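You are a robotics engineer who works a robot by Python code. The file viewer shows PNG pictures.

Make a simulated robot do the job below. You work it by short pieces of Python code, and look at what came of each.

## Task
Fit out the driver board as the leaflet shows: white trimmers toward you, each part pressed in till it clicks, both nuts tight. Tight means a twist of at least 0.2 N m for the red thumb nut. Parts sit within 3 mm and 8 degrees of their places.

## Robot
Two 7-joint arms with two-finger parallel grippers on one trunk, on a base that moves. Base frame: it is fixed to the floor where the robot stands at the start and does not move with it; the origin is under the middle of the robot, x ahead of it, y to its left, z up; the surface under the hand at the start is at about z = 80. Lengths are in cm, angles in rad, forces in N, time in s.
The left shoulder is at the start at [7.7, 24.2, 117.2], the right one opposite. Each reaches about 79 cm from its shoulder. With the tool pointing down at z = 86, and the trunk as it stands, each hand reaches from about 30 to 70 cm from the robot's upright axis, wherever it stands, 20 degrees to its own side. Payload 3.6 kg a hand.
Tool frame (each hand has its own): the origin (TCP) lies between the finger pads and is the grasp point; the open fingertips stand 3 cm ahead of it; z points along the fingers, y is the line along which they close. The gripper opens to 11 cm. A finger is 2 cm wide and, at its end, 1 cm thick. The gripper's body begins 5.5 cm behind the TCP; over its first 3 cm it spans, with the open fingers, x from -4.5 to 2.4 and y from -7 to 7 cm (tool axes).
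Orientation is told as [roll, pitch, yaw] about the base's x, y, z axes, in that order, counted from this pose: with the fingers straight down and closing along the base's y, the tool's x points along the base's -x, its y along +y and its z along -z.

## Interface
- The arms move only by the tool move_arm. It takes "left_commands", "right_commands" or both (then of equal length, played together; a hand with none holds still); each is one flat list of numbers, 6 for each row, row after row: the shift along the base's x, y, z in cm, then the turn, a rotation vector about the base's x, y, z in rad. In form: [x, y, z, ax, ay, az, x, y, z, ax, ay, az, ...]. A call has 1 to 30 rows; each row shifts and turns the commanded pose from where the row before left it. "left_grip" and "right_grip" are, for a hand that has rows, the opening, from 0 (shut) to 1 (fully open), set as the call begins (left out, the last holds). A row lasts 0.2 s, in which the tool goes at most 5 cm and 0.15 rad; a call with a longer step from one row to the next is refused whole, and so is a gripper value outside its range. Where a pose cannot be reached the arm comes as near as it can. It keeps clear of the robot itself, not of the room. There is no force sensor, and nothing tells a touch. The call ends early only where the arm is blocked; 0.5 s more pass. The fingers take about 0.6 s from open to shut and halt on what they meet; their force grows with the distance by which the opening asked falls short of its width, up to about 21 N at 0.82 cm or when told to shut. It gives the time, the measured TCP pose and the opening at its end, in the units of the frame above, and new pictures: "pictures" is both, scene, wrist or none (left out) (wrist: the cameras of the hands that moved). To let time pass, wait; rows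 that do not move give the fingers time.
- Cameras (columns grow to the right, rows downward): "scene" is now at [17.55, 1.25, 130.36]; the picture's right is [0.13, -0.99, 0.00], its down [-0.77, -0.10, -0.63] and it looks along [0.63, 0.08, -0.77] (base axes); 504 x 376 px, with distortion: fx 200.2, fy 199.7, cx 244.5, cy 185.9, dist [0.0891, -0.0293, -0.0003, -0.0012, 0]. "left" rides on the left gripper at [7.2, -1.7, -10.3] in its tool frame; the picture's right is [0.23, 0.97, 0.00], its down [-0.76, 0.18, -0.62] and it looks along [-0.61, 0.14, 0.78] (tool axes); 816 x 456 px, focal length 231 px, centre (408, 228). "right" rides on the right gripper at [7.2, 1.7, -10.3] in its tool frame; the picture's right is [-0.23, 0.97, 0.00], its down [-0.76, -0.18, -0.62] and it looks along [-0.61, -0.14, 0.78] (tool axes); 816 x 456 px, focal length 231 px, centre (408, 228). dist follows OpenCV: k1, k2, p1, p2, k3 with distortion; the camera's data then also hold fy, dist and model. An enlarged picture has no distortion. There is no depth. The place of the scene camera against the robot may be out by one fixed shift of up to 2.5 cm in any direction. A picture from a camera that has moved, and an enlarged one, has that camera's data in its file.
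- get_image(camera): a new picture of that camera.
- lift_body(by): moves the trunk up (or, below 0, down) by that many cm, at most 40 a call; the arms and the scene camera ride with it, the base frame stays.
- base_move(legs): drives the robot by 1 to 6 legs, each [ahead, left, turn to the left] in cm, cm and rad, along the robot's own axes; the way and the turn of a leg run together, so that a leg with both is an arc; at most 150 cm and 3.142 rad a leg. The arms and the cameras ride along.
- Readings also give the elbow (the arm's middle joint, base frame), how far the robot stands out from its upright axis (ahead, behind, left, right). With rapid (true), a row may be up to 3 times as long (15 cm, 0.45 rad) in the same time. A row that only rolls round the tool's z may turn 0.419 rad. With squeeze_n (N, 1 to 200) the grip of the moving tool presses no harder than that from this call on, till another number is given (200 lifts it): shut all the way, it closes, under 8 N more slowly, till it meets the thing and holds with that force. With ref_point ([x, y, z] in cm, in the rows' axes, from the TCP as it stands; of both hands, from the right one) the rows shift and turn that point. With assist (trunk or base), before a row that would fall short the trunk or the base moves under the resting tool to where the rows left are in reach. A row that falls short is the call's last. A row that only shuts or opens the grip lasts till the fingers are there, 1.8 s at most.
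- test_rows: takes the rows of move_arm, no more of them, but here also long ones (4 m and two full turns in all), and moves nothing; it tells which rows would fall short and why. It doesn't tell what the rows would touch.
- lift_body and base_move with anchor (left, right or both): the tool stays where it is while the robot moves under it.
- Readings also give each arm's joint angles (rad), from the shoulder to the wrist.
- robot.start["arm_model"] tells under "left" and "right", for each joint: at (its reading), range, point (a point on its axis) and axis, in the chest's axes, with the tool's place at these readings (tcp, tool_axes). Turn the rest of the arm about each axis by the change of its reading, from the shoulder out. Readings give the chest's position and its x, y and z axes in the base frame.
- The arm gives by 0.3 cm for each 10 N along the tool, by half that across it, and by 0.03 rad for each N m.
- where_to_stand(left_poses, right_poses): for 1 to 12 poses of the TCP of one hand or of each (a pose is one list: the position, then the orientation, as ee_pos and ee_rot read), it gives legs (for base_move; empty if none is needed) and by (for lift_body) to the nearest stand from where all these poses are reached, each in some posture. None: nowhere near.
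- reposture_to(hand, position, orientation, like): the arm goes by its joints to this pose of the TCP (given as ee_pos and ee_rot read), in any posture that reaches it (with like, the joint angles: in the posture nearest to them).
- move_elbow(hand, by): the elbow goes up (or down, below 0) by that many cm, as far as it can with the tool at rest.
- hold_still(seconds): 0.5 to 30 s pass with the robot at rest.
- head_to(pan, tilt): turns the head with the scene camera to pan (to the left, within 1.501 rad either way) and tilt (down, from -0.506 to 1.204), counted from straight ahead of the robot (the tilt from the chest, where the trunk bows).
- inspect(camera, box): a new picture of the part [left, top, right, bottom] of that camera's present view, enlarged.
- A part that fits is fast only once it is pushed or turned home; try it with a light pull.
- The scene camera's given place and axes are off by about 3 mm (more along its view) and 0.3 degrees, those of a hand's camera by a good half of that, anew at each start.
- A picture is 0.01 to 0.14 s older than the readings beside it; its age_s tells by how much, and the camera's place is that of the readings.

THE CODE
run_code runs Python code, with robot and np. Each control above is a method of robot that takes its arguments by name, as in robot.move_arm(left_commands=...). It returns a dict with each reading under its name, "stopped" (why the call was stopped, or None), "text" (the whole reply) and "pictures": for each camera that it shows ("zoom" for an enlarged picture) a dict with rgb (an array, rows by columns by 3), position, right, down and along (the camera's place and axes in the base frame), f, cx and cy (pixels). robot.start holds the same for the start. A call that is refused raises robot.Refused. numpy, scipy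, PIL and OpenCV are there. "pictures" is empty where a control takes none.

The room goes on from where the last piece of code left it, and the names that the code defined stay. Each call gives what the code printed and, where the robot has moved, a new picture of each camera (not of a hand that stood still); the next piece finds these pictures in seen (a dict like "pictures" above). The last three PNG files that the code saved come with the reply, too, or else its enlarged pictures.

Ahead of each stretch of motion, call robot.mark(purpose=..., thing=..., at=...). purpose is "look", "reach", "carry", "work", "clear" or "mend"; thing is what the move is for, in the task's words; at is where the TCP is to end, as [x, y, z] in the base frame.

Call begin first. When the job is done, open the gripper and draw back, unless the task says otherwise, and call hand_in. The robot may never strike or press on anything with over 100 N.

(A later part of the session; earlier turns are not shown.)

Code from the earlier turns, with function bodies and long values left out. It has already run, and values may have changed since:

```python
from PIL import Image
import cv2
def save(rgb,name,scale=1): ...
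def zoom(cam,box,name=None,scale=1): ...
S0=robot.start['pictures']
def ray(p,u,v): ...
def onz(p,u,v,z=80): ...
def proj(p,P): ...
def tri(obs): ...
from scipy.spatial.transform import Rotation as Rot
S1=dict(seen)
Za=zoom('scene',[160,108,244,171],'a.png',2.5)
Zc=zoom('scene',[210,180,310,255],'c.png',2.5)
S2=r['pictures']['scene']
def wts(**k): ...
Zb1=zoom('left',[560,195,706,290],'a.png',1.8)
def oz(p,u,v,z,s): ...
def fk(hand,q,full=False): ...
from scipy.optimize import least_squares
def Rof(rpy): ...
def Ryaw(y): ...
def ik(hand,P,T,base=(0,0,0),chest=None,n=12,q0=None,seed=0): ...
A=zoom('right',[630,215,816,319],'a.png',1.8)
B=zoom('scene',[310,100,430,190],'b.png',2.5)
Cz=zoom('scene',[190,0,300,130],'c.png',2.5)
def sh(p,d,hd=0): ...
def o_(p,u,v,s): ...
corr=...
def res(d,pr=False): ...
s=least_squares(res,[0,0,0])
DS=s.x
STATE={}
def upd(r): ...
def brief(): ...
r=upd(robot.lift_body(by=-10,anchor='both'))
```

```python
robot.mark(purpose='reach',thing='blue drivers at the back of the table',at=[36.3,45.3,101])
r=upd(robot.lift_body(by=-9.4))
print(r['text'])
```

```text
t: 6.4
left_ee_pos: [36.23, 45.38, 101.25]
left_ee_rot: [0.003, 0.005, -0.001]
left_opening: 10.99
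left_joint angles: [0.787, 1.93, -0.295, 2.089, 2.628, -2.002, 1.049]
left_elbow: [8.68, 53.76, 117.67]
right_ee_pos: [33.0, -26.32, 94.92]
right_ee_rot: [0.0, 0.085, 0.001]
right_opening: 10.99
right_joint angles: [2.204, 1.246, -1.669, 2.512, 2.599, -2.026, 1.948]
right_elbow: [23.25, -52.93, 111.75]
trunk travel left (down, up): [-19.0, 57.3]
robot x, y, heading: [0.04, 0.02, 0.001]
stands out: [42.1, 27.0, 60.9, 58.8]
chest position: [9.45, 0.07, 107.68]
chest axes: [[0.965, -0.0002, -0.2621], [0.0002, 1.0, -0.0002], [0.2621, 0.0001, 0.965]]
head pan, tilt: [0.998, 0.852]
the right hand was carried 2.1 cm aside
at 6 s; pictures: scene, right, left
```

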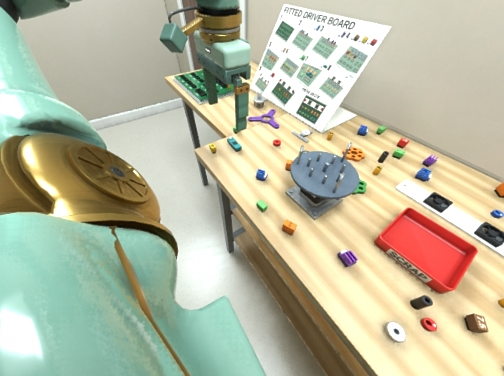

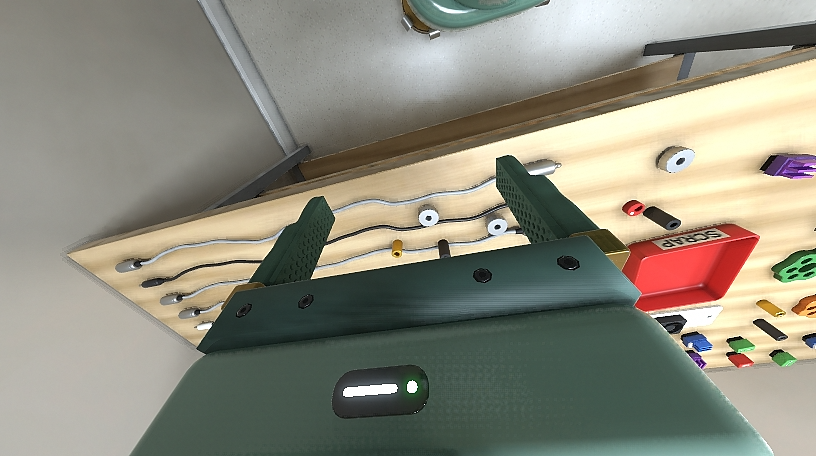

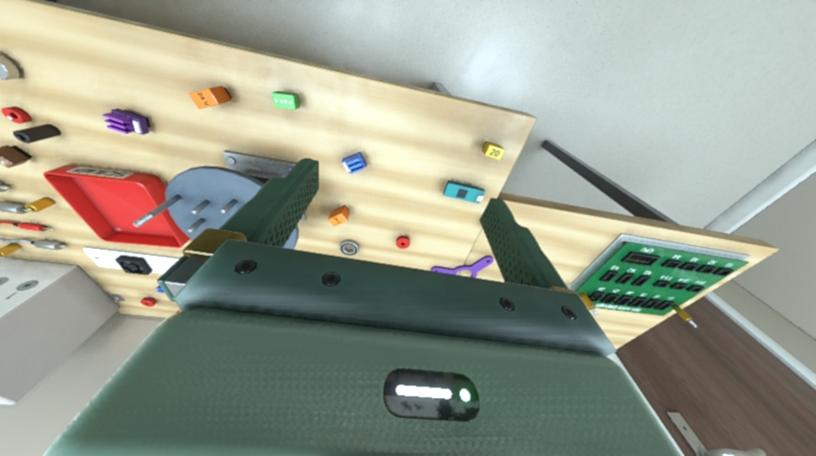

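```python
from scipy.interpolate import PchipInterpolator
YAW={'left':0.0,'right':0.0}
def unwrap(a,ref): return a+2*np.pi*np.round((ref-a)/(2*np.pi))
def cur(h):
    p=STATE[h+'_ee_pos']; e=STATE[h+'_ee_rot']; y=unwrap(e[2],YAW[h]); YAW[h]=y
    return np.array([*p,y,e[0],e[1]],float)
def W(w):
    w=list(w); return np.array(w+[0]*(6-len(w)),float)
def Rw(w): return Rof([w[4],w[5],w[3]])
def curve(start,wps,vmax,wmax):
    P=np.array([start]+[W(w) for w in wps])
    d=np.array([max(np.linalg.norm(b[:3]-a[:3])/vmax,np.linalg.norm(b[3:]-a[3:])/wmax,1e-3) for a,b in zip(P[:-1],P[1:])])
    s=np.r_[0,np.cumsum(d)]
    f=PchipInterpolator(s,P,axis=0)
    ss=np.linspace(0,s[-1],600); Q=f(ss)
    dd=np.maximum(np.linalg.norm(np.diff(Q[:,:3],axis=0),axis=1)/vmax,np.linalg.norm(np.diff(Q[:,3:],axis=0),axis=1)/wmax)
    return Q,np.r_[0,np.cumsum(dd+1e-9)]
def sample(Q,L,n):
    w=np.ones(n)
    if n>=4: w[0]=0.6; w[-1]=0.5
    t=np.r_[0,np.cumsum(w)]/w.sum()*L[-1]
    return np.stack([np.interp(t,L,Q[:,k]) for k in range(6)],1)
def torows(S):
    out=[]
    for a,b in zip(S[:-1],S[1:]):
        out.append([*(b[:3]-a[:3]),*Rot.from_matrix(Rw(b)@Rw(a).T).as_rotvec()])
    return np.array(out)
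def plan(left=None,right=None,vmax=4.6,wmax=0.145,nmin=1):
    cv={h:curve(cur(h),w,vmax,wmax) for h,w in(('left',left),('right',right)) if w is not None}
    Lm=max(L[-1] for Q,L in cv.values())
    n=int(np.ceil(Lm-1e-6))
    if n>=3: n=int(np.ceil(Lm+0.9))
    n=max(n,nmin,1)
    return {h:sample(Q,L,n) for h,(Q,L) in cv.items()}
def check(left=None,right=None,**k):
    S=plan(left,right,**k); n=len(next(iter(S.values())))-1
    if n>30: S={h:s[np.round(np.linspace(0,n,31)).astype(int)] for h,s in S.items()}
    t=robot.test_rows(**{h+'_commands':torows(s).ravel().tolist() for h,s in S.items()})['text']
    print('check',n,'rows:',t); return t=='every row is in reach'
def move(left=None,right=None,lg=None,rg=None,squeeze=None,force=False,**k):
    if not force and not check(left,right,**k): raise RuntimeError('not in reach')
    S=plan(left,right,**k); RW={h:torows(s) for h,s in S.items()}; n=len(next(iter(RW.values())))
    for i in range(0,n,30):
        a={h+'_commands':rw[i:i+30].ravel().tolist() for h,rw in RW.items()}
        if lg is not None: a['left_grip']=lg/11
        if rg is not None: a['right_grip']=rg/11
        if squeeze is not None: a['squeeze_n']=squeeze
        r=upd(robot.move_arm(**a))
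        for h in S: YAW[h]=S[h][min(i+30,n)][3]
        odd=[l for l in r['text'].split('\n') if any(w in l for w in('short','block','reach','stopp','back'))]
        if odd or r['stopped']: print('!!',odd); break
    return r
Sx=sh(S1['scene'],DS); Sy=sh(seen['scene'],DS)
print('cyc leaflet bl',onz(Sx,343,216,80.6),'tl at z106.5',onz(Sx,378,100,106.5))
print('fixture pin',tri([(Sx,173.5,154),(sh(S2,DS),346,170.5),(Sy,348,143)]),tri([(Sx,142.5,175),(sh(S2,DS),307,171),(Sy,308,153)]))
print('B3',onz(sh(Za,DS),1040/2.5,447/2.5,83.25))
check(left=[(50,24,103,0.35)],right=[(41,-10,100,1.3),(55,-2,102,3.2)])
```

```text
cyc leaflet bl [ 50.29 -20.33  80.6 ] tl at z106.5 [ 64.95 -20.49 106.5 ]
fixture pin (array([54.11, 26.82, 94.87]), [0.207, 0.074, 0.281]) (array([48.52, 32.82, 91.95]), [0.483, 0.693, 1.156])
B3 [77.44 16.73 83.25]
check 23 rows: every row is in reach
at 6 s; pictures: scene
```

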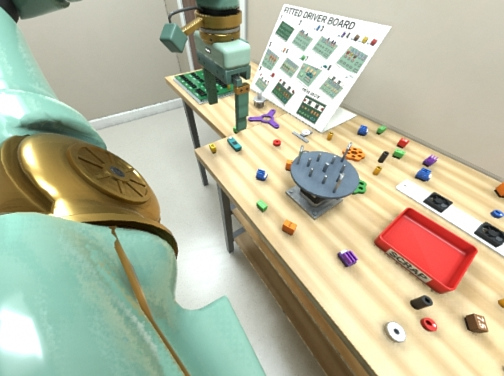

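```python
robot.mark(purpose='reach',thing='blue drivers at the back of the table',at=[55,-2,102])
r=move(left=[(50,24,103,0.35)],right=[(41,-10,100,1.3),(55,-2,102,3.2)],lg=5,rg=5)
brief()
```

```text
check 23 rows: every row is in reach
t 12.0 base [0.04, 0.02, 0.001] chest [9.57, 0.03, 107.66] pitch 0.267 out [65.2, 27.0, 50.4, 33.4]
  left [50.02, 24.15, 103.0] [0.0, -0.005, 0.351] open 5.01 q [-0.37, 2.449, 0.792, 1.829, 2.693, -1.625, 1.623] elb [28.16, 42.34, 126.49]
  right [55.1, -2.05, 101.99] [-0.001, 0.001, -3.089] open 4.98 q [1.951, 0.157, -1.278, 1.332, 2.548, -2.436, -1.059] elb [42.06, -26.13, 111.57]
at 12 s; pictures: scene, right, left
```

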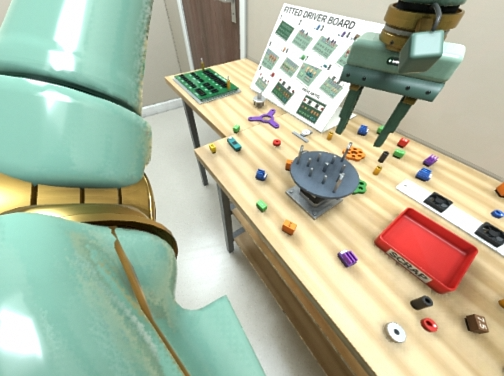

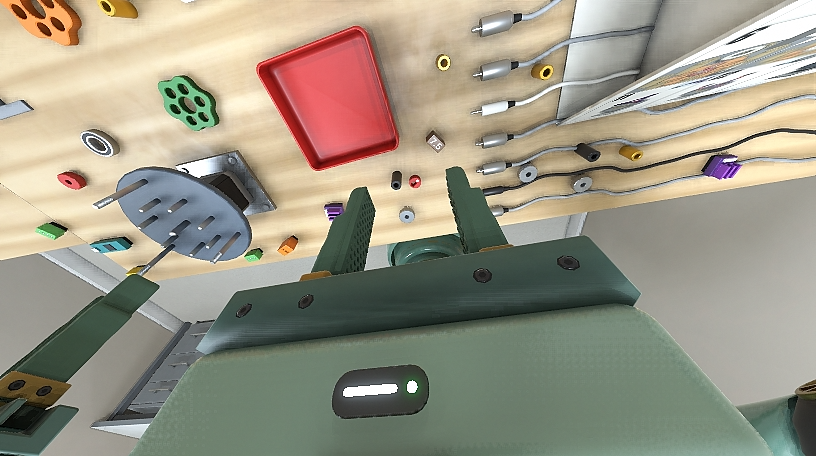

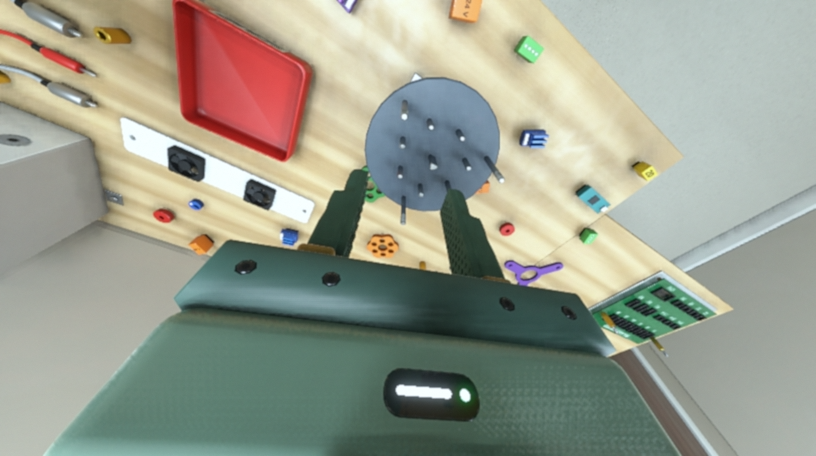

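```python
S3=dict(seen)
a=zoom('right',[370,215,490,282],'a.png',1.2)
robot.mark(purpose='look',thing='the gap between trunk and table edge',at=[55,-2,102])
r=upd(robot.head_to(pan=0.0,tilt=0.85))
S4=r['pictures']['scene']; save(S4['rgb'],'b.png',2.5)
print({a:b for a,b in S4.items() if a!='rgb'})
```

```text
{'position': array([ 22.73,   0.01, 120.54]), 'right': array([ 0., -1.,  0.]), 'down': array([-0.75, -0.  , -0.66]), 'along': array([ 0.66, -0.  , -0.75]), 'f': 200.2, 'cx': 244.5, 'cy': 185.9, 'fy': 199.7, 'dist': array([ 0.09, -0.03, -0.  , -0.  ,  0.  ]), 'model': 'radial', 'age_s': 0.045}
at 14 s; pictures: scene, a.png, b.png
```

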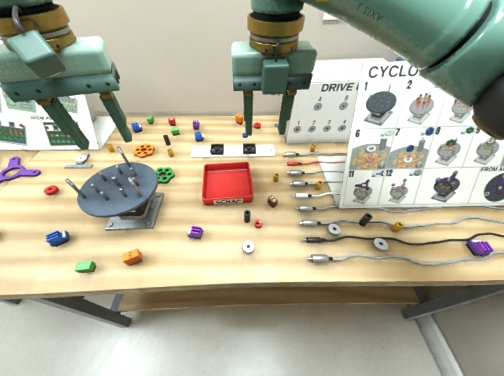

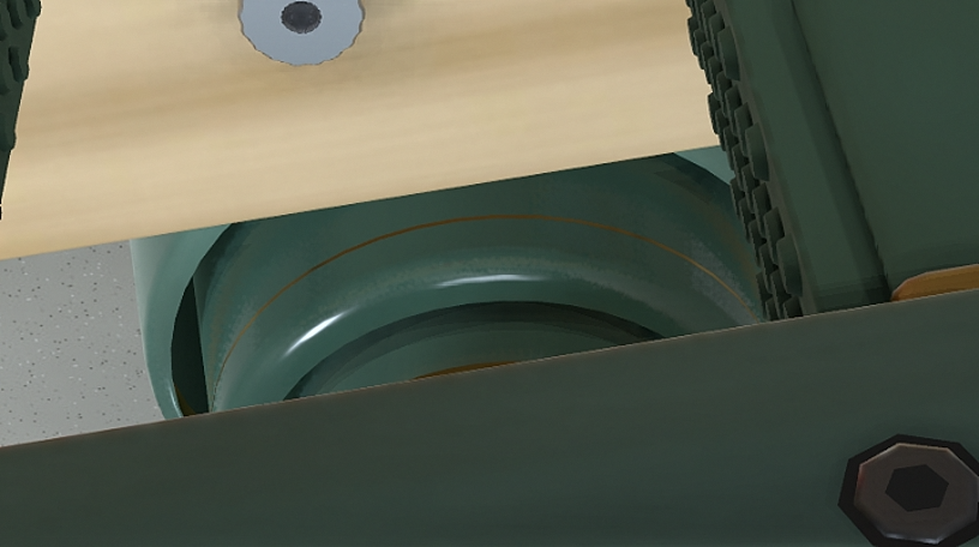

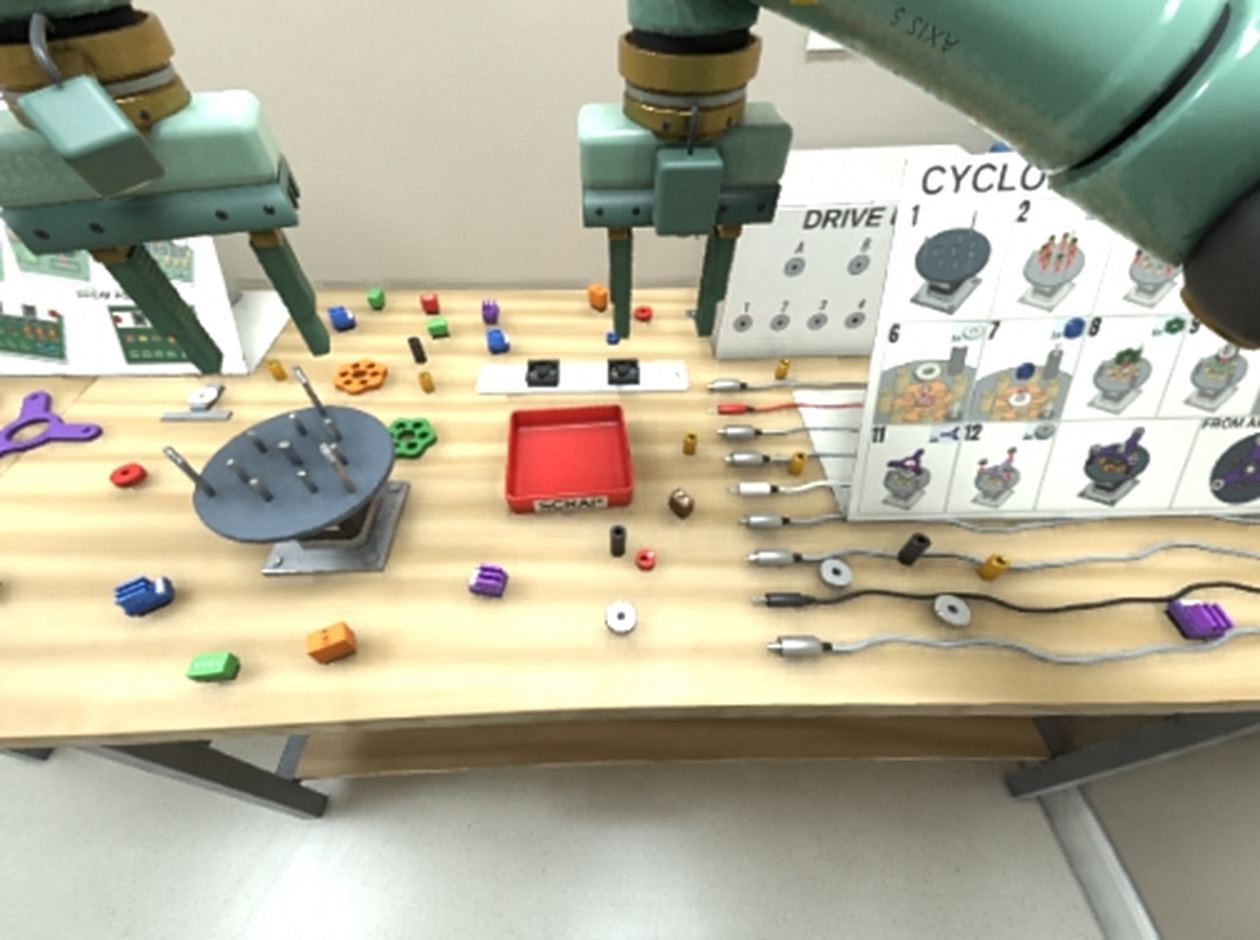

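```python
def drive(*targets,**k):
    x,y,th=STATE['robot x, y, heading']; legs=[]
    for X,Y,TH in targets:
        d=Rot.from_euler('z',-th).apply([X-x,Y-y,0])[:2]; a=TH-th
        if abs(a)>0.02:
            M=np.array([[np.sin(a),-(1-np.cos(a))],[1-np.cos(a),np.sin(a)]])/a; d=np.linalg.solve(M,d)
        legs.append([float(d[0]),float(d[1]),float(a)]); x,y,th=X,Y,TH
    th0=STATE['robot x, y, heading'][2]
    r=upd(robot.base_move(legs=legs,**k))
    if not k.get('anchor'):
        for h in YAW: YAW[h]+=STATE['robot x, y, heading'][2]-th0
    odd=[l for l in r['text'].split('\n') if any(w in l for w in('short','block','reach','stopp','back','bump','slow'))]
    if odd: print('!!',odd)
    return r
robot.mark(purpose='reach',thing='blue drivers at the back of the table',at=[69,17,102])
r=drive((14,19,0)); print(r['text'])
```

```text
t: 16.6
left_ee_pos: [64.25, 42.98, 102.98]
left_ee_rot: [0.0, -0.005, 0.351]
left_opening: 5.01
left_joint angles: [-0.37, 2.447, 0.791, 1.829, 2.695, -1.627, 1.623]
left_elbow: [42.1, 61.57, 126.24]
right_ee_pos: [69.13, 16.93, 101.9]
right_ee_rot: [-0.001, 0.001, -3.089]
right_opening: 4.98
right_joint angles: [1.953, 0.157, -1.278, 1.333, 2.55, -2.436, -1.059]
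right_elbow: [56.51, -7.63, 111.8]
trunk travel left (down, up): [-19.0, 57.3]
robot x, y, heading: [14.16, 18.74, 0.002]
stands out: [65.2, 30.0, 50.4, 33.4]
chest position: [23.59, 18.87, 107.6]
chest axes: [[0.9646, 0.0001, -0.2636], [-0.0002, 1.0, -0.0003], [0.2636, 0.0004, 0.9646]]
head pan, tilt: [0.0, 0.852]
at 17 s; pictures: scene, right, left
```

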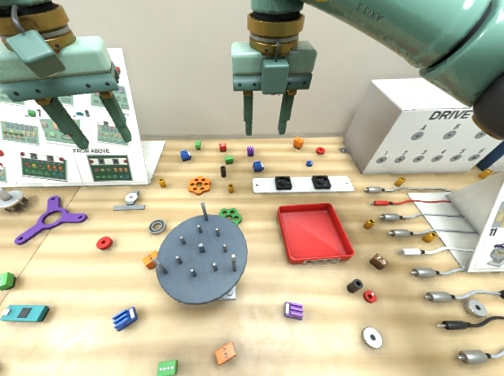

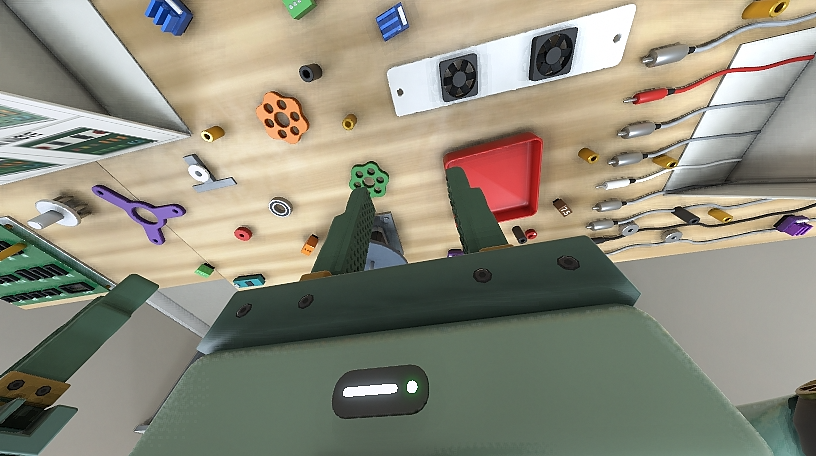

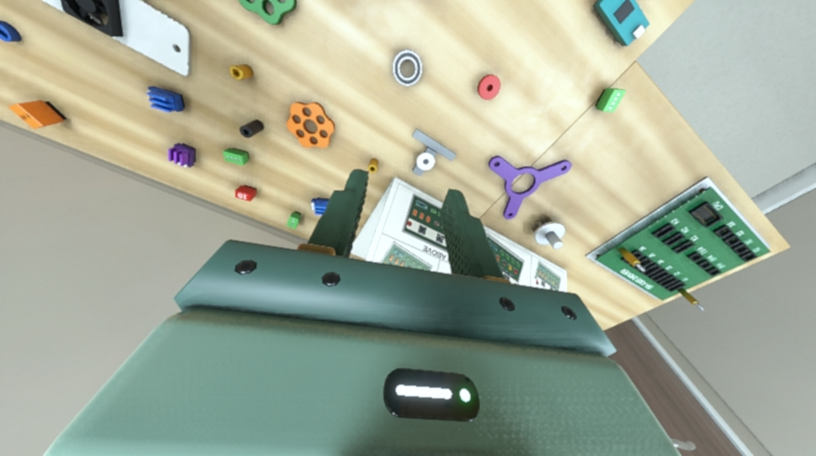

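```python
def campose(cam):
    p=robot.get_image(camera=cam)['pictures'][cam]; return p
def fix(cam,p):
    p=dict(p); p['cam']=cam
    p['raw']=(np.array(p['position']),np.array([p['right'],p['down'],p['along']]).T)
    if cam=='scene': p['position']=np.array(p['position'])+Rot.from_euler('z',STATE['robot x, y, heading'][2]).apply(DS)
    else: p['tcp']=(np.array(STATE[cam+'_ee_pos']),Rof(STATE[cam+'_ee_rot']))
    return p
def full(cam): return fix(cam,campose(cam))
def zat(cam,P,mag=6,name=None,scale=1,base=None):
    p=base or full(cam); u,v=proj(p,P)[0]; H,Wd=p['rgb'].shape[:2]
    w,h=Wd/mag/2,H/mag/2
    u=np.clip(u,w,Wd-w); v=np.clip(v,h,H-h)
    z=fix(cam,zoom(cam,[float(u-w),float(v-h),float(u+w),float(v+h)],name,scale)); return z
def crop(p,P,half,scale,name=None,draw=None):
    u,v=proj(p,P)[0]; u0,v0=int(u-half),int(v-half)
    im=Image.fromarray(p['rgb'].astype(np.uint8)).crop((u0,v0,u0+2*half,v0+2*half)).resize((2*half*scale,2*half*scale),Image.BICUBIC)
    q=dict(p); q['rgb']=np.array(im); q['f']=p['f']*scale; q.pop('fy',None); q['cx']=(p['cx']-u0+.5)*scale-.5; q['cy']=(p['cy']-v0+.5)*scale-.5
    if name: im.save(name)
    return q
B3=[77.3,16.7,82]
V3r=zat('right',B3); V3l=zat('left',B3); V3s=zat('scene',B3)
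c1=crop(V3r,B3,150,3,'a.png'); c2=crop(V3l,B3,150,3,'b.png'); c3=crop(V3s,B3,75,6,'c.png')
```

```text
at 17 s; pictures: a.png, b.png, c.png
```

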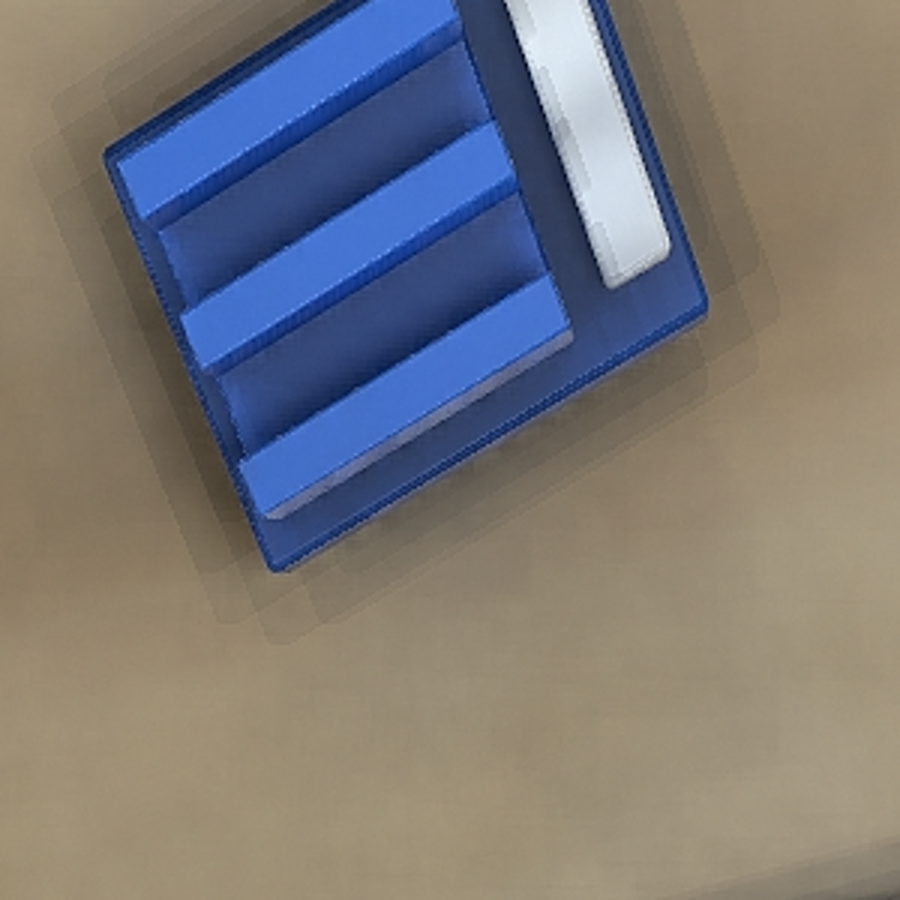

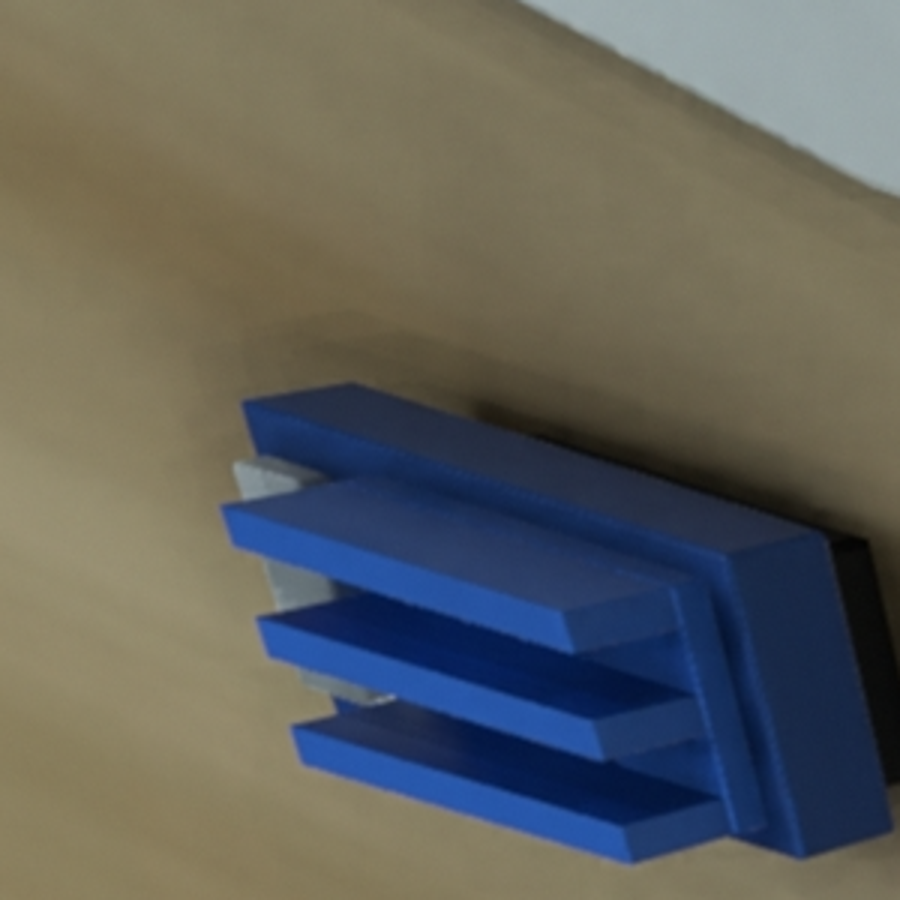

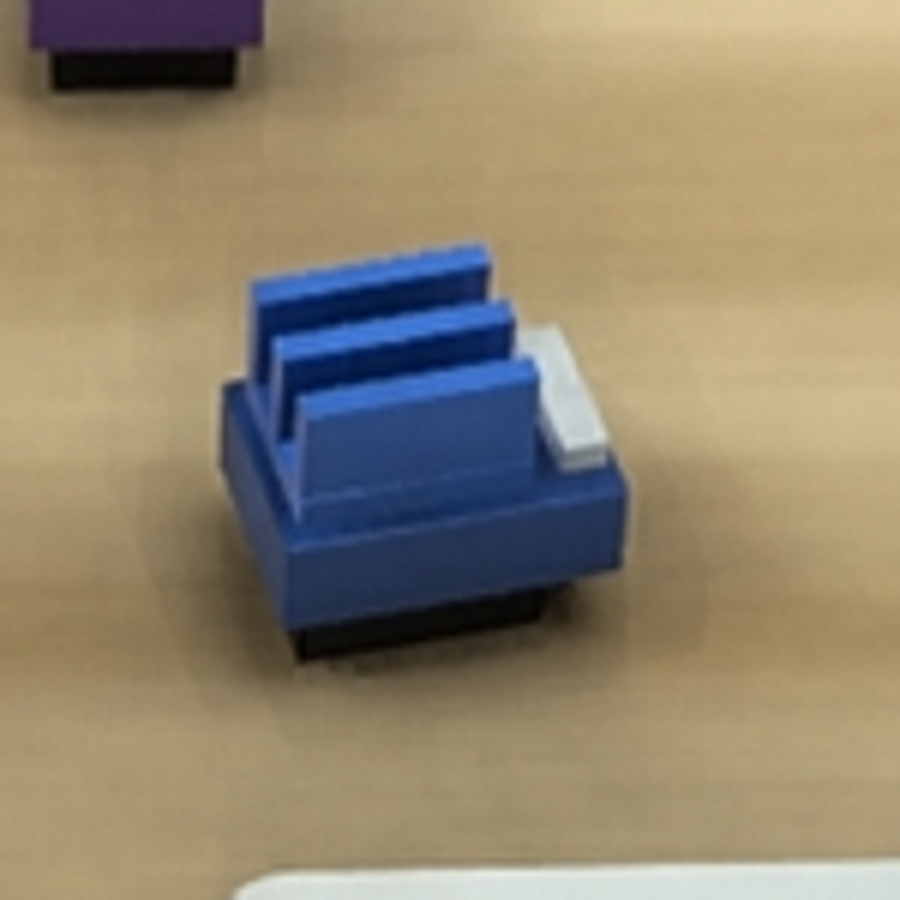

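```python
def l2w(pose,Q):
    Q=np.atleast_2d(np.array(Q,float)); return Rot.from_euler('z',pose[3]).apply(Q)+np.array(pose[:3])
names='L W hp hb hf f0 f1 fw ft pl pw t0 t1 tw ht'.split()
x0=dict(L=1.4,W=1.0,hp=.6,hb=1.5,hf=2.8,f0=-1.2,f1=.7,fw=.75,ft=.25,pl=1.15,pw=.75,t0=.9,t1=1.3,tw=.7,ht=1.8)
ob=[(2,'f0,-fw+ft,hf',299,398),(2,'f0,-fw,hf',306,418),(2,'f1,-fw+ft,hf',530,358),(2,'f1,-fw,hf',538,376),(2,'f0,fw,hf',252,284),(2,'f1,fw,hf',486,243),
(2,'-L,-W,hb',288,548),(2,'L,-W,hb',629,484),(2,'-L,W,hb',222,386),(2,'-L,-W,hp',283,632),(2,'L,-W,hp',622,570),(2,'-L,W,hp',221,470),(2,'-pl,-pw,0',297,660),
(2,'t0,-tw,ht',561,455),(2,'t1,-tw,ht',610,443),(2,'t1,tw,ht',556,324),
(1,'L,-W,hb',243,402),(1,'-L,-W,hb',727,557),(1,'-L,W,hb',802,858),(1,'L,-W,hp',352,382),(1,'-L,-W,hp',820,531),(1,'-L,W,hp',891,831),
(1,'f1,-fw,hf',221,505),(1,'f0,-fw,hf',565,612),(1,'f1,-fw+ft,hf',232,545),(1,'f0,-fw+ft,hf',576,654),(1,'f1,fw,hf',302,763),(1,'f0,fw,hf',634,863),(1,'-pl,-pw,0',866,539),(1,'t1,-tw,ht',233,462),
(0,'-L,W,hb',103,152),(0,'-L,-W,hb',272,570),(0,'L,-W,hb',708,308),(0,'f0,-fw,hf',265,514),(0,'f1,-fw,hf',568,323),(0,'f0,fw,hf',117,165),(0,'t0,-tw,ht',610,285),(0,'t1,-tw,ht',672,250)]
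cs=[c1,c2,c3]
def res(x):
    d=dict(zip(names,x[4:19])); off=x[19:].reshape(3,3); out=[]
    for k,e,u,v in ob:
        out+=list((proj(cs[k],l2w(x[:4],eval(e,{},d))+off[k])[0]-[u,v])/3)
    return np.r_[out,off.ravel()/np.repeat([.2,.2,.4],3),(d['L']-d['pl']-(d['W']-d['pw']))*20]
s=least_squares(res,np.r_[77.3,16.7,80.4,-1.4,[x0[n] for n in names],np.zeros(9)])
print(s.x[:4],dict(zip(names,s.x[4:19].round(3))),s.x[19:],np.std(s.fun))
```

```text
[78.37 16.82 80.16 -1.32] {'L': np.float64(1.378), 'W': np.float64(0.975), 'hp': np.float64(0.56), 'hb': np.float64(1.42), 'hf': np.float64(2.612), 'f0': np.float64(-1.243), 'f1': np.float64(0.649), 'fw': np.float64(0.783), 'ft': np.float64(0.24), 'pl': np.float64(1.217), 'pw': np.float64(0.796), 't0': np.float64(0.911), 't1': np.float64(1.295), 'tw': np.float64(0.69), 'ht': np.float64(1.689)} [-0.1  -0.07 -0.03  0.15  0.05  0.09 -0.2   0.07 -0.22] 0.6813597471026489
at 17 s; pictures: none, as the robot has not moved
```

```python
from scipy.ndimage import map_coordinates, gaussian_filter
def driver_boxes(L=1.38,W=.975,hp=.56,hb=1.42,hf=2.61,f0=-1.243,f1=.65,fw=.783,ft=.24,ins=.17,t0=.91,t1=1.295,tw=.69,ht=1.69):
    return [(-L,L,-W,W,hp,hb),(-L+ins,L-ins,-W+ins,W-ins,0,hp),(f0,f1,-fw,-fw+ft,hb,hf),(f0,f1,-ft/2,ft/2,hb,hf),(f0,f1,fw-ft,fw,hb,hf),(t0,t1,-tw,tw,hb,ht)]
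def box_edges(b,skipbottom=False):
    E=[]
    for z in ((b[5],) if skipbottom else (b[4],b[5])):
        for v in b[2:4]: E.append(((b[0],v,z),(b[1],v,z)))
        for u in b[0:2]: E.append(((u,b[2],z),(u,b[3],z)))
    for u in b[0:2]:
        for v in b[2:4]: E.append(((u,v,b[4]),(u,v,b[5])))
    return E
class Model:
    def __init__(s,boxes,edges=None,step=0.06):
        s.boxes=np.array(boxes,float)
        if edges is None:
            edges=[]
            for i,b in enumerate(boxes): edges+=box_edges(b,skipbottom=i>=2)
        s.edges=np.array(edges,float); s.idx=[];s.t=[]
        for i,(a,b) in enumerate(s.edges):
            l=np.linalg.norm(b-a); n=max(int(l/step),1); t=(np.arange(n)+.5)/n
            if l>0.3: t=t[(t*l>.05)&((1-t)*l>.05)]
            s.idx+=[i]*len(t); s.t+=list(t)
        s.idx=np.array(s.idx);s.t=np.array(s.t); s.set(s.edges)
    def set(s,edges):
        e=np.array(edges,float); a=e[s.idx,0];b=e[s.idx,1]
        s.P=a+(b-a)*s.t[:,None]; s.D=(b-a)/np.linalg.norm(b-a,axis=1)[:,None]
def hidden(P,o,boxes,eps=0.012):
    h=np.zeros(len(P),bool); d=o-P; d=np.where(np.abs(d)<1e-9,1e-9,d)
    for b in boxes:
        lo=np.array(b[0::2])+eps; hi=np.array(b[1::2])-eps
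        t1=(lo-P)/d;t2=(hi-P)/d
        tn=np.minimum(t1,t2).max(1); tf=np.maximum(t1,t2).min(1)
        h|=(tf>np.maximum(tn,0))&(tn<1)
    return h
def RP(pose):
    w=W(pose); return Rot.from_euler('xyz',[w[4],w[5],w[3]]).as_matrix(),w[:3]
def finger_boxes(op):
    return [(-1.1,1.1,op/2-0.02,op/2+1.1,-6,3.05),(-1.1,1.1,-op/2-1.1,-op/2+0.02,-6,3.05),(-1.2,1.2,op/2,op/2+1.5,-6,1.1),(-1.2,1.2,-op/2-1.5,-op/2,-6,1.1),(-2.5,2.5,-6.2,6.2,-12,-5.4)]
def visible(m,pose,p,occ=()):
    R,t=RP(pose); Pw=m.P@R.T+t; o=np.array(p['position'])
    v=~hidden(m.P,R.T@(o-t),m.boxes)
    if 'tcp' in p and 'op' in p:
        tp,tR=p['tcp']; v&=~hidden((Pw-tp)@tR,tR.T@(o-tp),finger_boxes(p['op']),0)
    for bx,po in occ:
        R2,t2=RP(po); v&=~hidden((Pw-t2)@R2,R2.T@(o-t2),bx)
    uv=proj(p,Pw); H,Wd=p['rgb'].shape[:2]
    v&=(uv[:,0]>3)&(uv[:,0]<Wd-4)&(uv[:,1]>3)&(uv[:,1]<H-4)&((Pw-o)@np.array(p['along'])>1)
    return v
def grads(p,sig):
    g=p.setdefault('_g',{})
    if sig not in g:
        I=np.sqrt(p['rgb'].astype(np.float32)+4)*12
        g[sig]=[(gaussian_filter(I[...,c],sig,order=(0,1)),gaussian_filter(I[...,c],sig,order=(1,0))) for c in range(3)]
    return g[sig]
def gmag(p,sig,uv,n):
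    tot=0
    for gx,gy in grads(p,sig):
        c=[uv[...,1],uv[...,0]]
        tot=tot+(map_coordinates(gx,c,order=1,mode='nearest')*n[...,0]+map_coordinates(gy,c,order=1,mode='nearest')*n[...,1])**2
    return np.sqrt(tot)
def uvn(m,pose,p,v):
    R,t=RP(pose); Pw=m.P[v]@R.T+t; uv=proj(p,Pw); d=proj(p,Pw+0.01*m.D[v]@R.T)-uv
    d/=np.linalg.norm(d,axis=1)[:,None]+1e-12
    return uv,np.stack([-d[:,1],d[:,0]],1)
def pxcm(p,P): return p['f']/((np.array(P[:3])-p['position'])@np.array(p['along']))
def coarse(m,pose,p,rng=0.6,yaws=(0,),step=0.05,occ=()):
    best=(-1,None); k=pxcm(p,pose); sig=float(np.round(max(1.0,k*step*0.7),1))
    g=np.arange(-rng,rng+1e-6,step); G=np.stack(np.meshgrid(g,g),-1).reshape(-1,2)
    for dy in yaws:
        po=W(pose);po[3]+=dy; v=visible(m,po,p,occ); v&=np.arange(len(v))%max(1,int(v.sum()/200))==0
        uv,n=uvn(m,po,p,v); ex=uvn(m,po+[.1,0,0,0,0,0],p,v)[0]-uv; ey=uvn(m,po+[0,.1,0,0,0,0],p,v)[0]-uv
        U=uv[None]+10*(G[:,0,None,None]*ex[None]+G[:,1,None,None]*ey[None])
        sc=np.sqrt(gmag(p,sig,U,n[None])).mean(1); i=sc.argmax()
        if sc[i]>best[0]: q=po.copy(); q[:2]+=G[i]; best=(sc[i],q)
    return best[1]
def search(m,pose,p,rad,occ=(),thr=1.0):
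    v=visible(m,pose,p,occ); uv,n=uvn(m,pose,p,v); Rr=max(1.5,rad*pxcm(p,pose))
    s=np.arange(-np.ceil(Rr),np.ceil(Rr)+.01,.25)
    g=gmag(p,1.0,uv[:,None]+s[None,:,None]*n[:,None],n[:,None])
    pk=np.zeros_like(g,bool); pk[:,1:-1]=(g[:,1:-1]>=g[:,:-2])&(g[:,1:-1]>g[:,2:])
    sc=np.where(pk,np.sqrt(g)*np.exp(-(s/Rr)**2),0); i=sc.argmax(1); gi=g[np.arange(len(g)),i]
    ok=(sc.max(1)>0)&(gi>thr); vi=np.where(v)[0][ok]
    return vi,(uv+s[i][:,None]*n)[ok],n[ok],np.minimum(gi[ok]/4,1)**.5
def fitpose(m,pose,views,free=(0,1,3),rads=(.12,.08,.05,.04),occ=(),pr=False):
    pose=W(pose).copy(); free=list(free)
    for rad in rads:
        M=[search(m,pose,p,rad,occ) for p in views]
        def f(x):
            po=pose.copy();po[free]=x; R,t=RP(po)
            return np.concatenate([((proj(p,m.P[vi]@R.T+t)-uv)*n).sum(1)*w for p,(vi,uv,n,w) in zip(views,M)])
        s=least_squares(f,pose[free],loss='soft_l1',f_scale=0.6,x_scale=0.01); pose[free]=s.x
    if pr: print('  fit',np.round(pose,3).tolist(),'n',len(s.fun),'med px %.2f'%np.median(np.abs(s.fun)))
    return pose
def overlay(p,items,size=600,half=None,occ=()):
    allp=np.concatenate([proj(p,m.P@RP(po)[0].T+RP(po)[1]) for m,po in items])
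    c=(allp.min(0)+allp.max(0))/2; hf=half or int((allp.max(0)-allp.min(0)).max()/2*1.2)+4
    u0,v0=int(c[0]-hf),int(c[1]-hf); k=size/(2*hf)
    im=np.array(Image.fromarray(p['rgb'].astype(np.uint8)).crop((u0,v0,u0+2*hf,v0+2*hf)).resize((size,size),Image.BICUBIC))
    im=(255*(im/255.)**0.75).astype(np.uint8)
    for j,(m,po) in enumerate(items):
        v=visible(m,po,p,list(occ)+[(m2.boxes,p2) for i,(m2,p2) in enumerate(items) if i!=j]); uv,_=uvn(m,po,p,v)
        for a in ((uv-[u0,v0]+.5)*k-.5): cv2.circle(im,(int(round(a[0]*8)),int(round(a[1]*8))),8,[(255,0,0),(255,255,0),(0,255,255)][j%3],-1,cv2.LINE_AA,3)
    return im
def sheet(ims,name='a.png',cols=3):
    while len(ims)%cols and len(ims)>cols: ims=ims+[np.zeros_like(ims[0])]
    Image.fromarray(np.vstack([np.hstack(ims[i:i+cols]) for i in range(0,len(ims),cols)])).save(name)
_fix=fix
def fix(cam,p):
    p=_fix(cam,p)
    if cam!='scene': p['op']=STATE[cam+'_opening']
    return p
MD=Model(driver_boxes()); TZ=80.15
V2r=zat('right',[82.3,37.6,82]); V2s=zat('scene',[82.3,37.6,82])
ims=[]
for p in (V3r,V3l,V3s):
    po=fitpose(MD,coarse(MD,[78.37,16.82,TZ,-1.32],p),[p],pr=True); ims.append(overlay(p,[(MD,po)],420))
for p in (V2r,V2s):
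    po=fitpose(MD,coarse(MD,[82.3,37.6,TZ,-1.2],p,1.0,np.arange(-.4,.41,.1)),[p],pr=True); ims.append(overlay(p,[(MD,po)],420))
sheet(ims)
```

```text
fit [78.276, 16.77, 80.15, -1.315, 0.0, 0.0] n 651 med px 0.41
  fit [78.578, 16.823, 80.15, -1.321, 0.0, 0.0] n 611 med px 0.69
  fit [77.96, 16.913, 80.15, -1.329, 0.0, 0.0] n 643 med px 0.25
  fit [82.682, 38.133, 80.15, -1.116, 0.0, 0.0] n 574 med px 0.72
  fit [82.581, 38.191, 80.15, -1.135, 0.0, 0.0] n 673 med px 0.26
at 17 s; pictures: a.png
```

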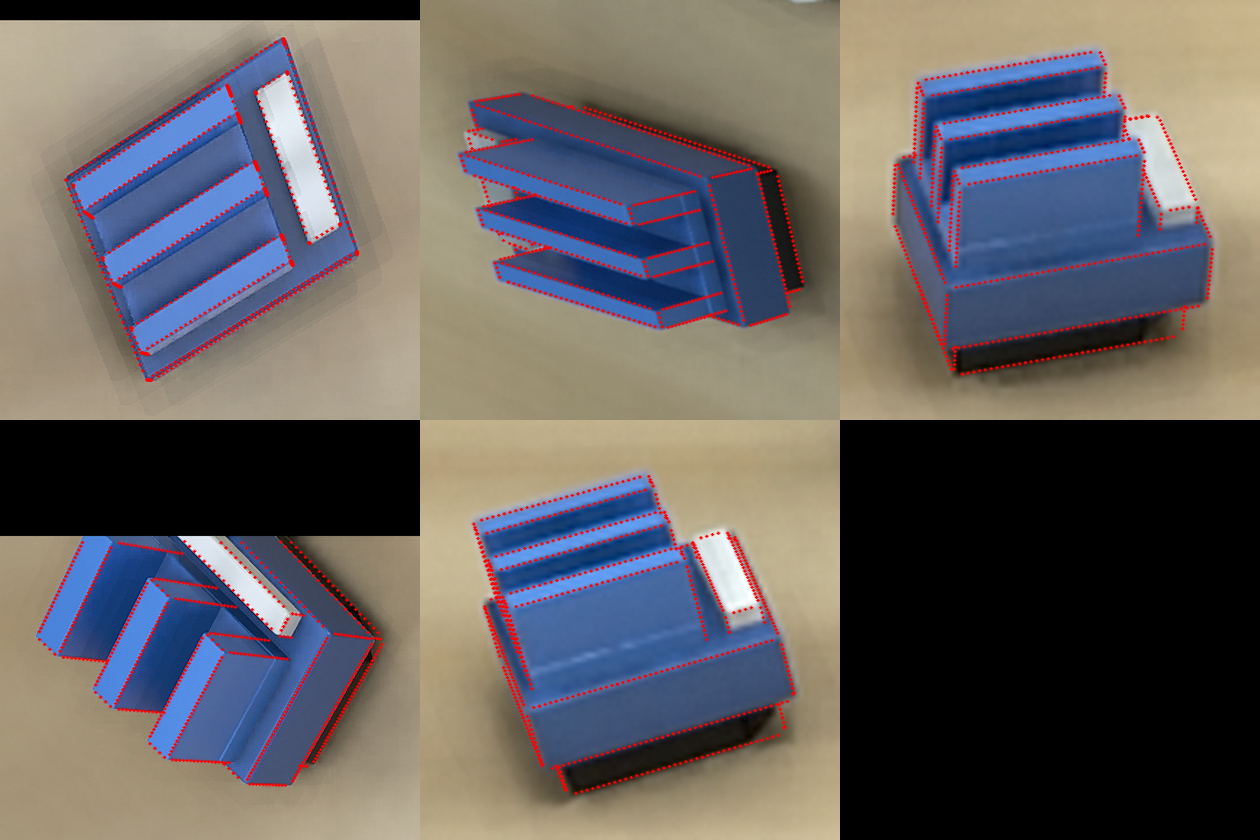

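```python
def t2w(h,Q):
    return np.atleast_2d(np.array(Q,float))@Rof(STATE[h+'_ee_rot']).T+np.array(STATE[h+'_ee_pos'])
FZ={}
ims=[]
for h in('left','right'):
    for sg in(-1,1):
        P=t2w(h,[0,sg*2.9,2.2])[0]; z=zat(h,P); FZ[h,sg,5]=z
        c=crop(z,P,200,2); im=(255*(c['rgb']/255.)**0.6).astype(np.uint8).copy()
        op=STATE[h+'_opening']/2
        for x in(-1,1):
            for y in(op,op+1):
                for zz in (3,):
                    u,v=proj(c,t2w(h,[x,sg*y,zz]))[0]; cv2.circle(im,(int(u),int(v)),4,(255,0,0),-1)
        ims.append(im)
sheet(ims[:2],'a.png',2); sheet(ims[2:],'b.png',2)
```

```text
at 17 s; pictures: a.png, b.png
```

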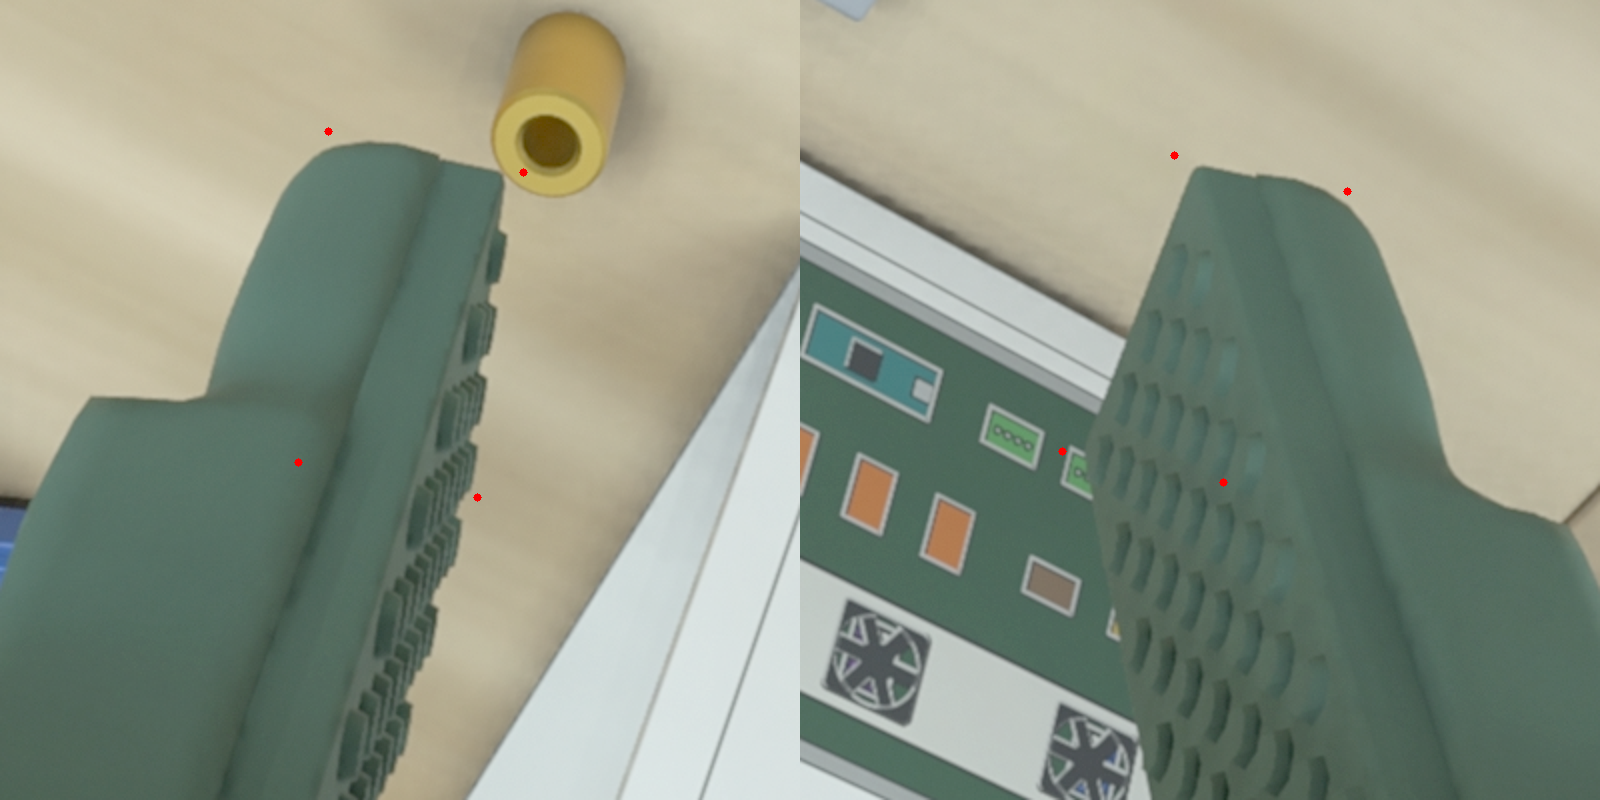

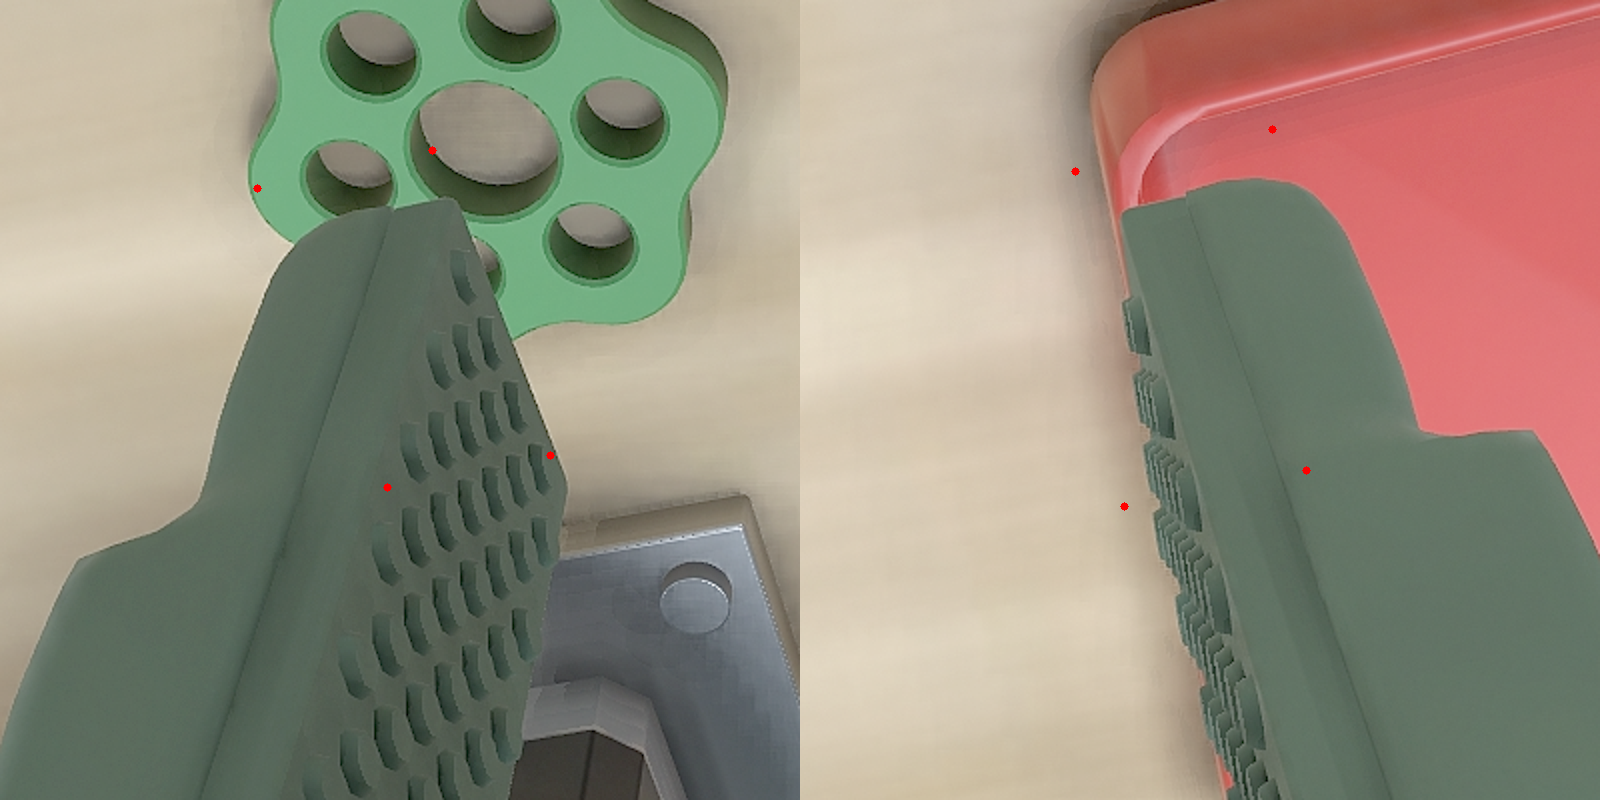

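```python
scr={'left':[(245.5,267),(330.5,279),(506.5,303.5),(569,312.5)],'right':[(244,310.5),(306.5,301),(482.5,275),(568,262.5)]}
SZ={};ims=[]
for h in scr:
    for i,(u,v) in enumerate(scr[h]):
        z=fix(h,zoom(h,[u-68,v-38,u+68,v+38])); SZ[h,i]=z
        im=(255*np.clip(z['rgb'][228-100:228+100,408-100:408+100]/140.,0,1)**0.6).astype(np.uint8)
        ims.append(cv2.resize(im,None,fx=2,fy=2,interpolation=cv2.INTER_CUBIC))
sheet(ims,'a.png',4)
for h in scr:
    z=SZ[h,0]; tp,tR=z['tcp']; np.set_printoptions(precision=4)
    print(h,tR.T@(z['raw'][0]-tp),(tR.T@z['raw'][1]).T,z['f'],z['cx'],z['cy'])
    z=S0[h]; tp=np.array(robot.start[h+'_ee_pos']);tR=Rof(robot.start[h+'_ee_rot'])
    print(h,tR.T@(z['position']-tp),(tR.T@np.array([z['right'],z['down'],z['along']]).T).T)
np.set_printoptions(precision=3)
```

```text
left [  7.5188  -1.6261 -10.3977] [[ 0.2259  0.974  -0.0011]
 [-0.7628  0.1762 -0.6222]
 [-0.6059  0.1414  0.7829]] 1383.5 1383.0 -6.0
left [  7.3623  -1.4852 -10.3547] [[ 0.2265  0.974   0.0005]
 [-0.7629  0.1778 -0.6216]
 [-0.6054  0.1404  0.7834]]
right [  7.1447   1.8072 -10.3747] [[-0.2265  0.9739 -0.0001]
 [-0.7606 -0.1771 -0.6246]
 [-0.6083 -0.1415  0.7809]] 1383.5 1392.0 -267.0
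right [  7.3313   1.6223 -10.359 ] [[-0.2257  0.9742 -0.0014]
 [-0.7621 -0.1775 -0.6227]
 [-0.6068 -0.1395  0.7824]]
at 17 s; pictures: a.png
```

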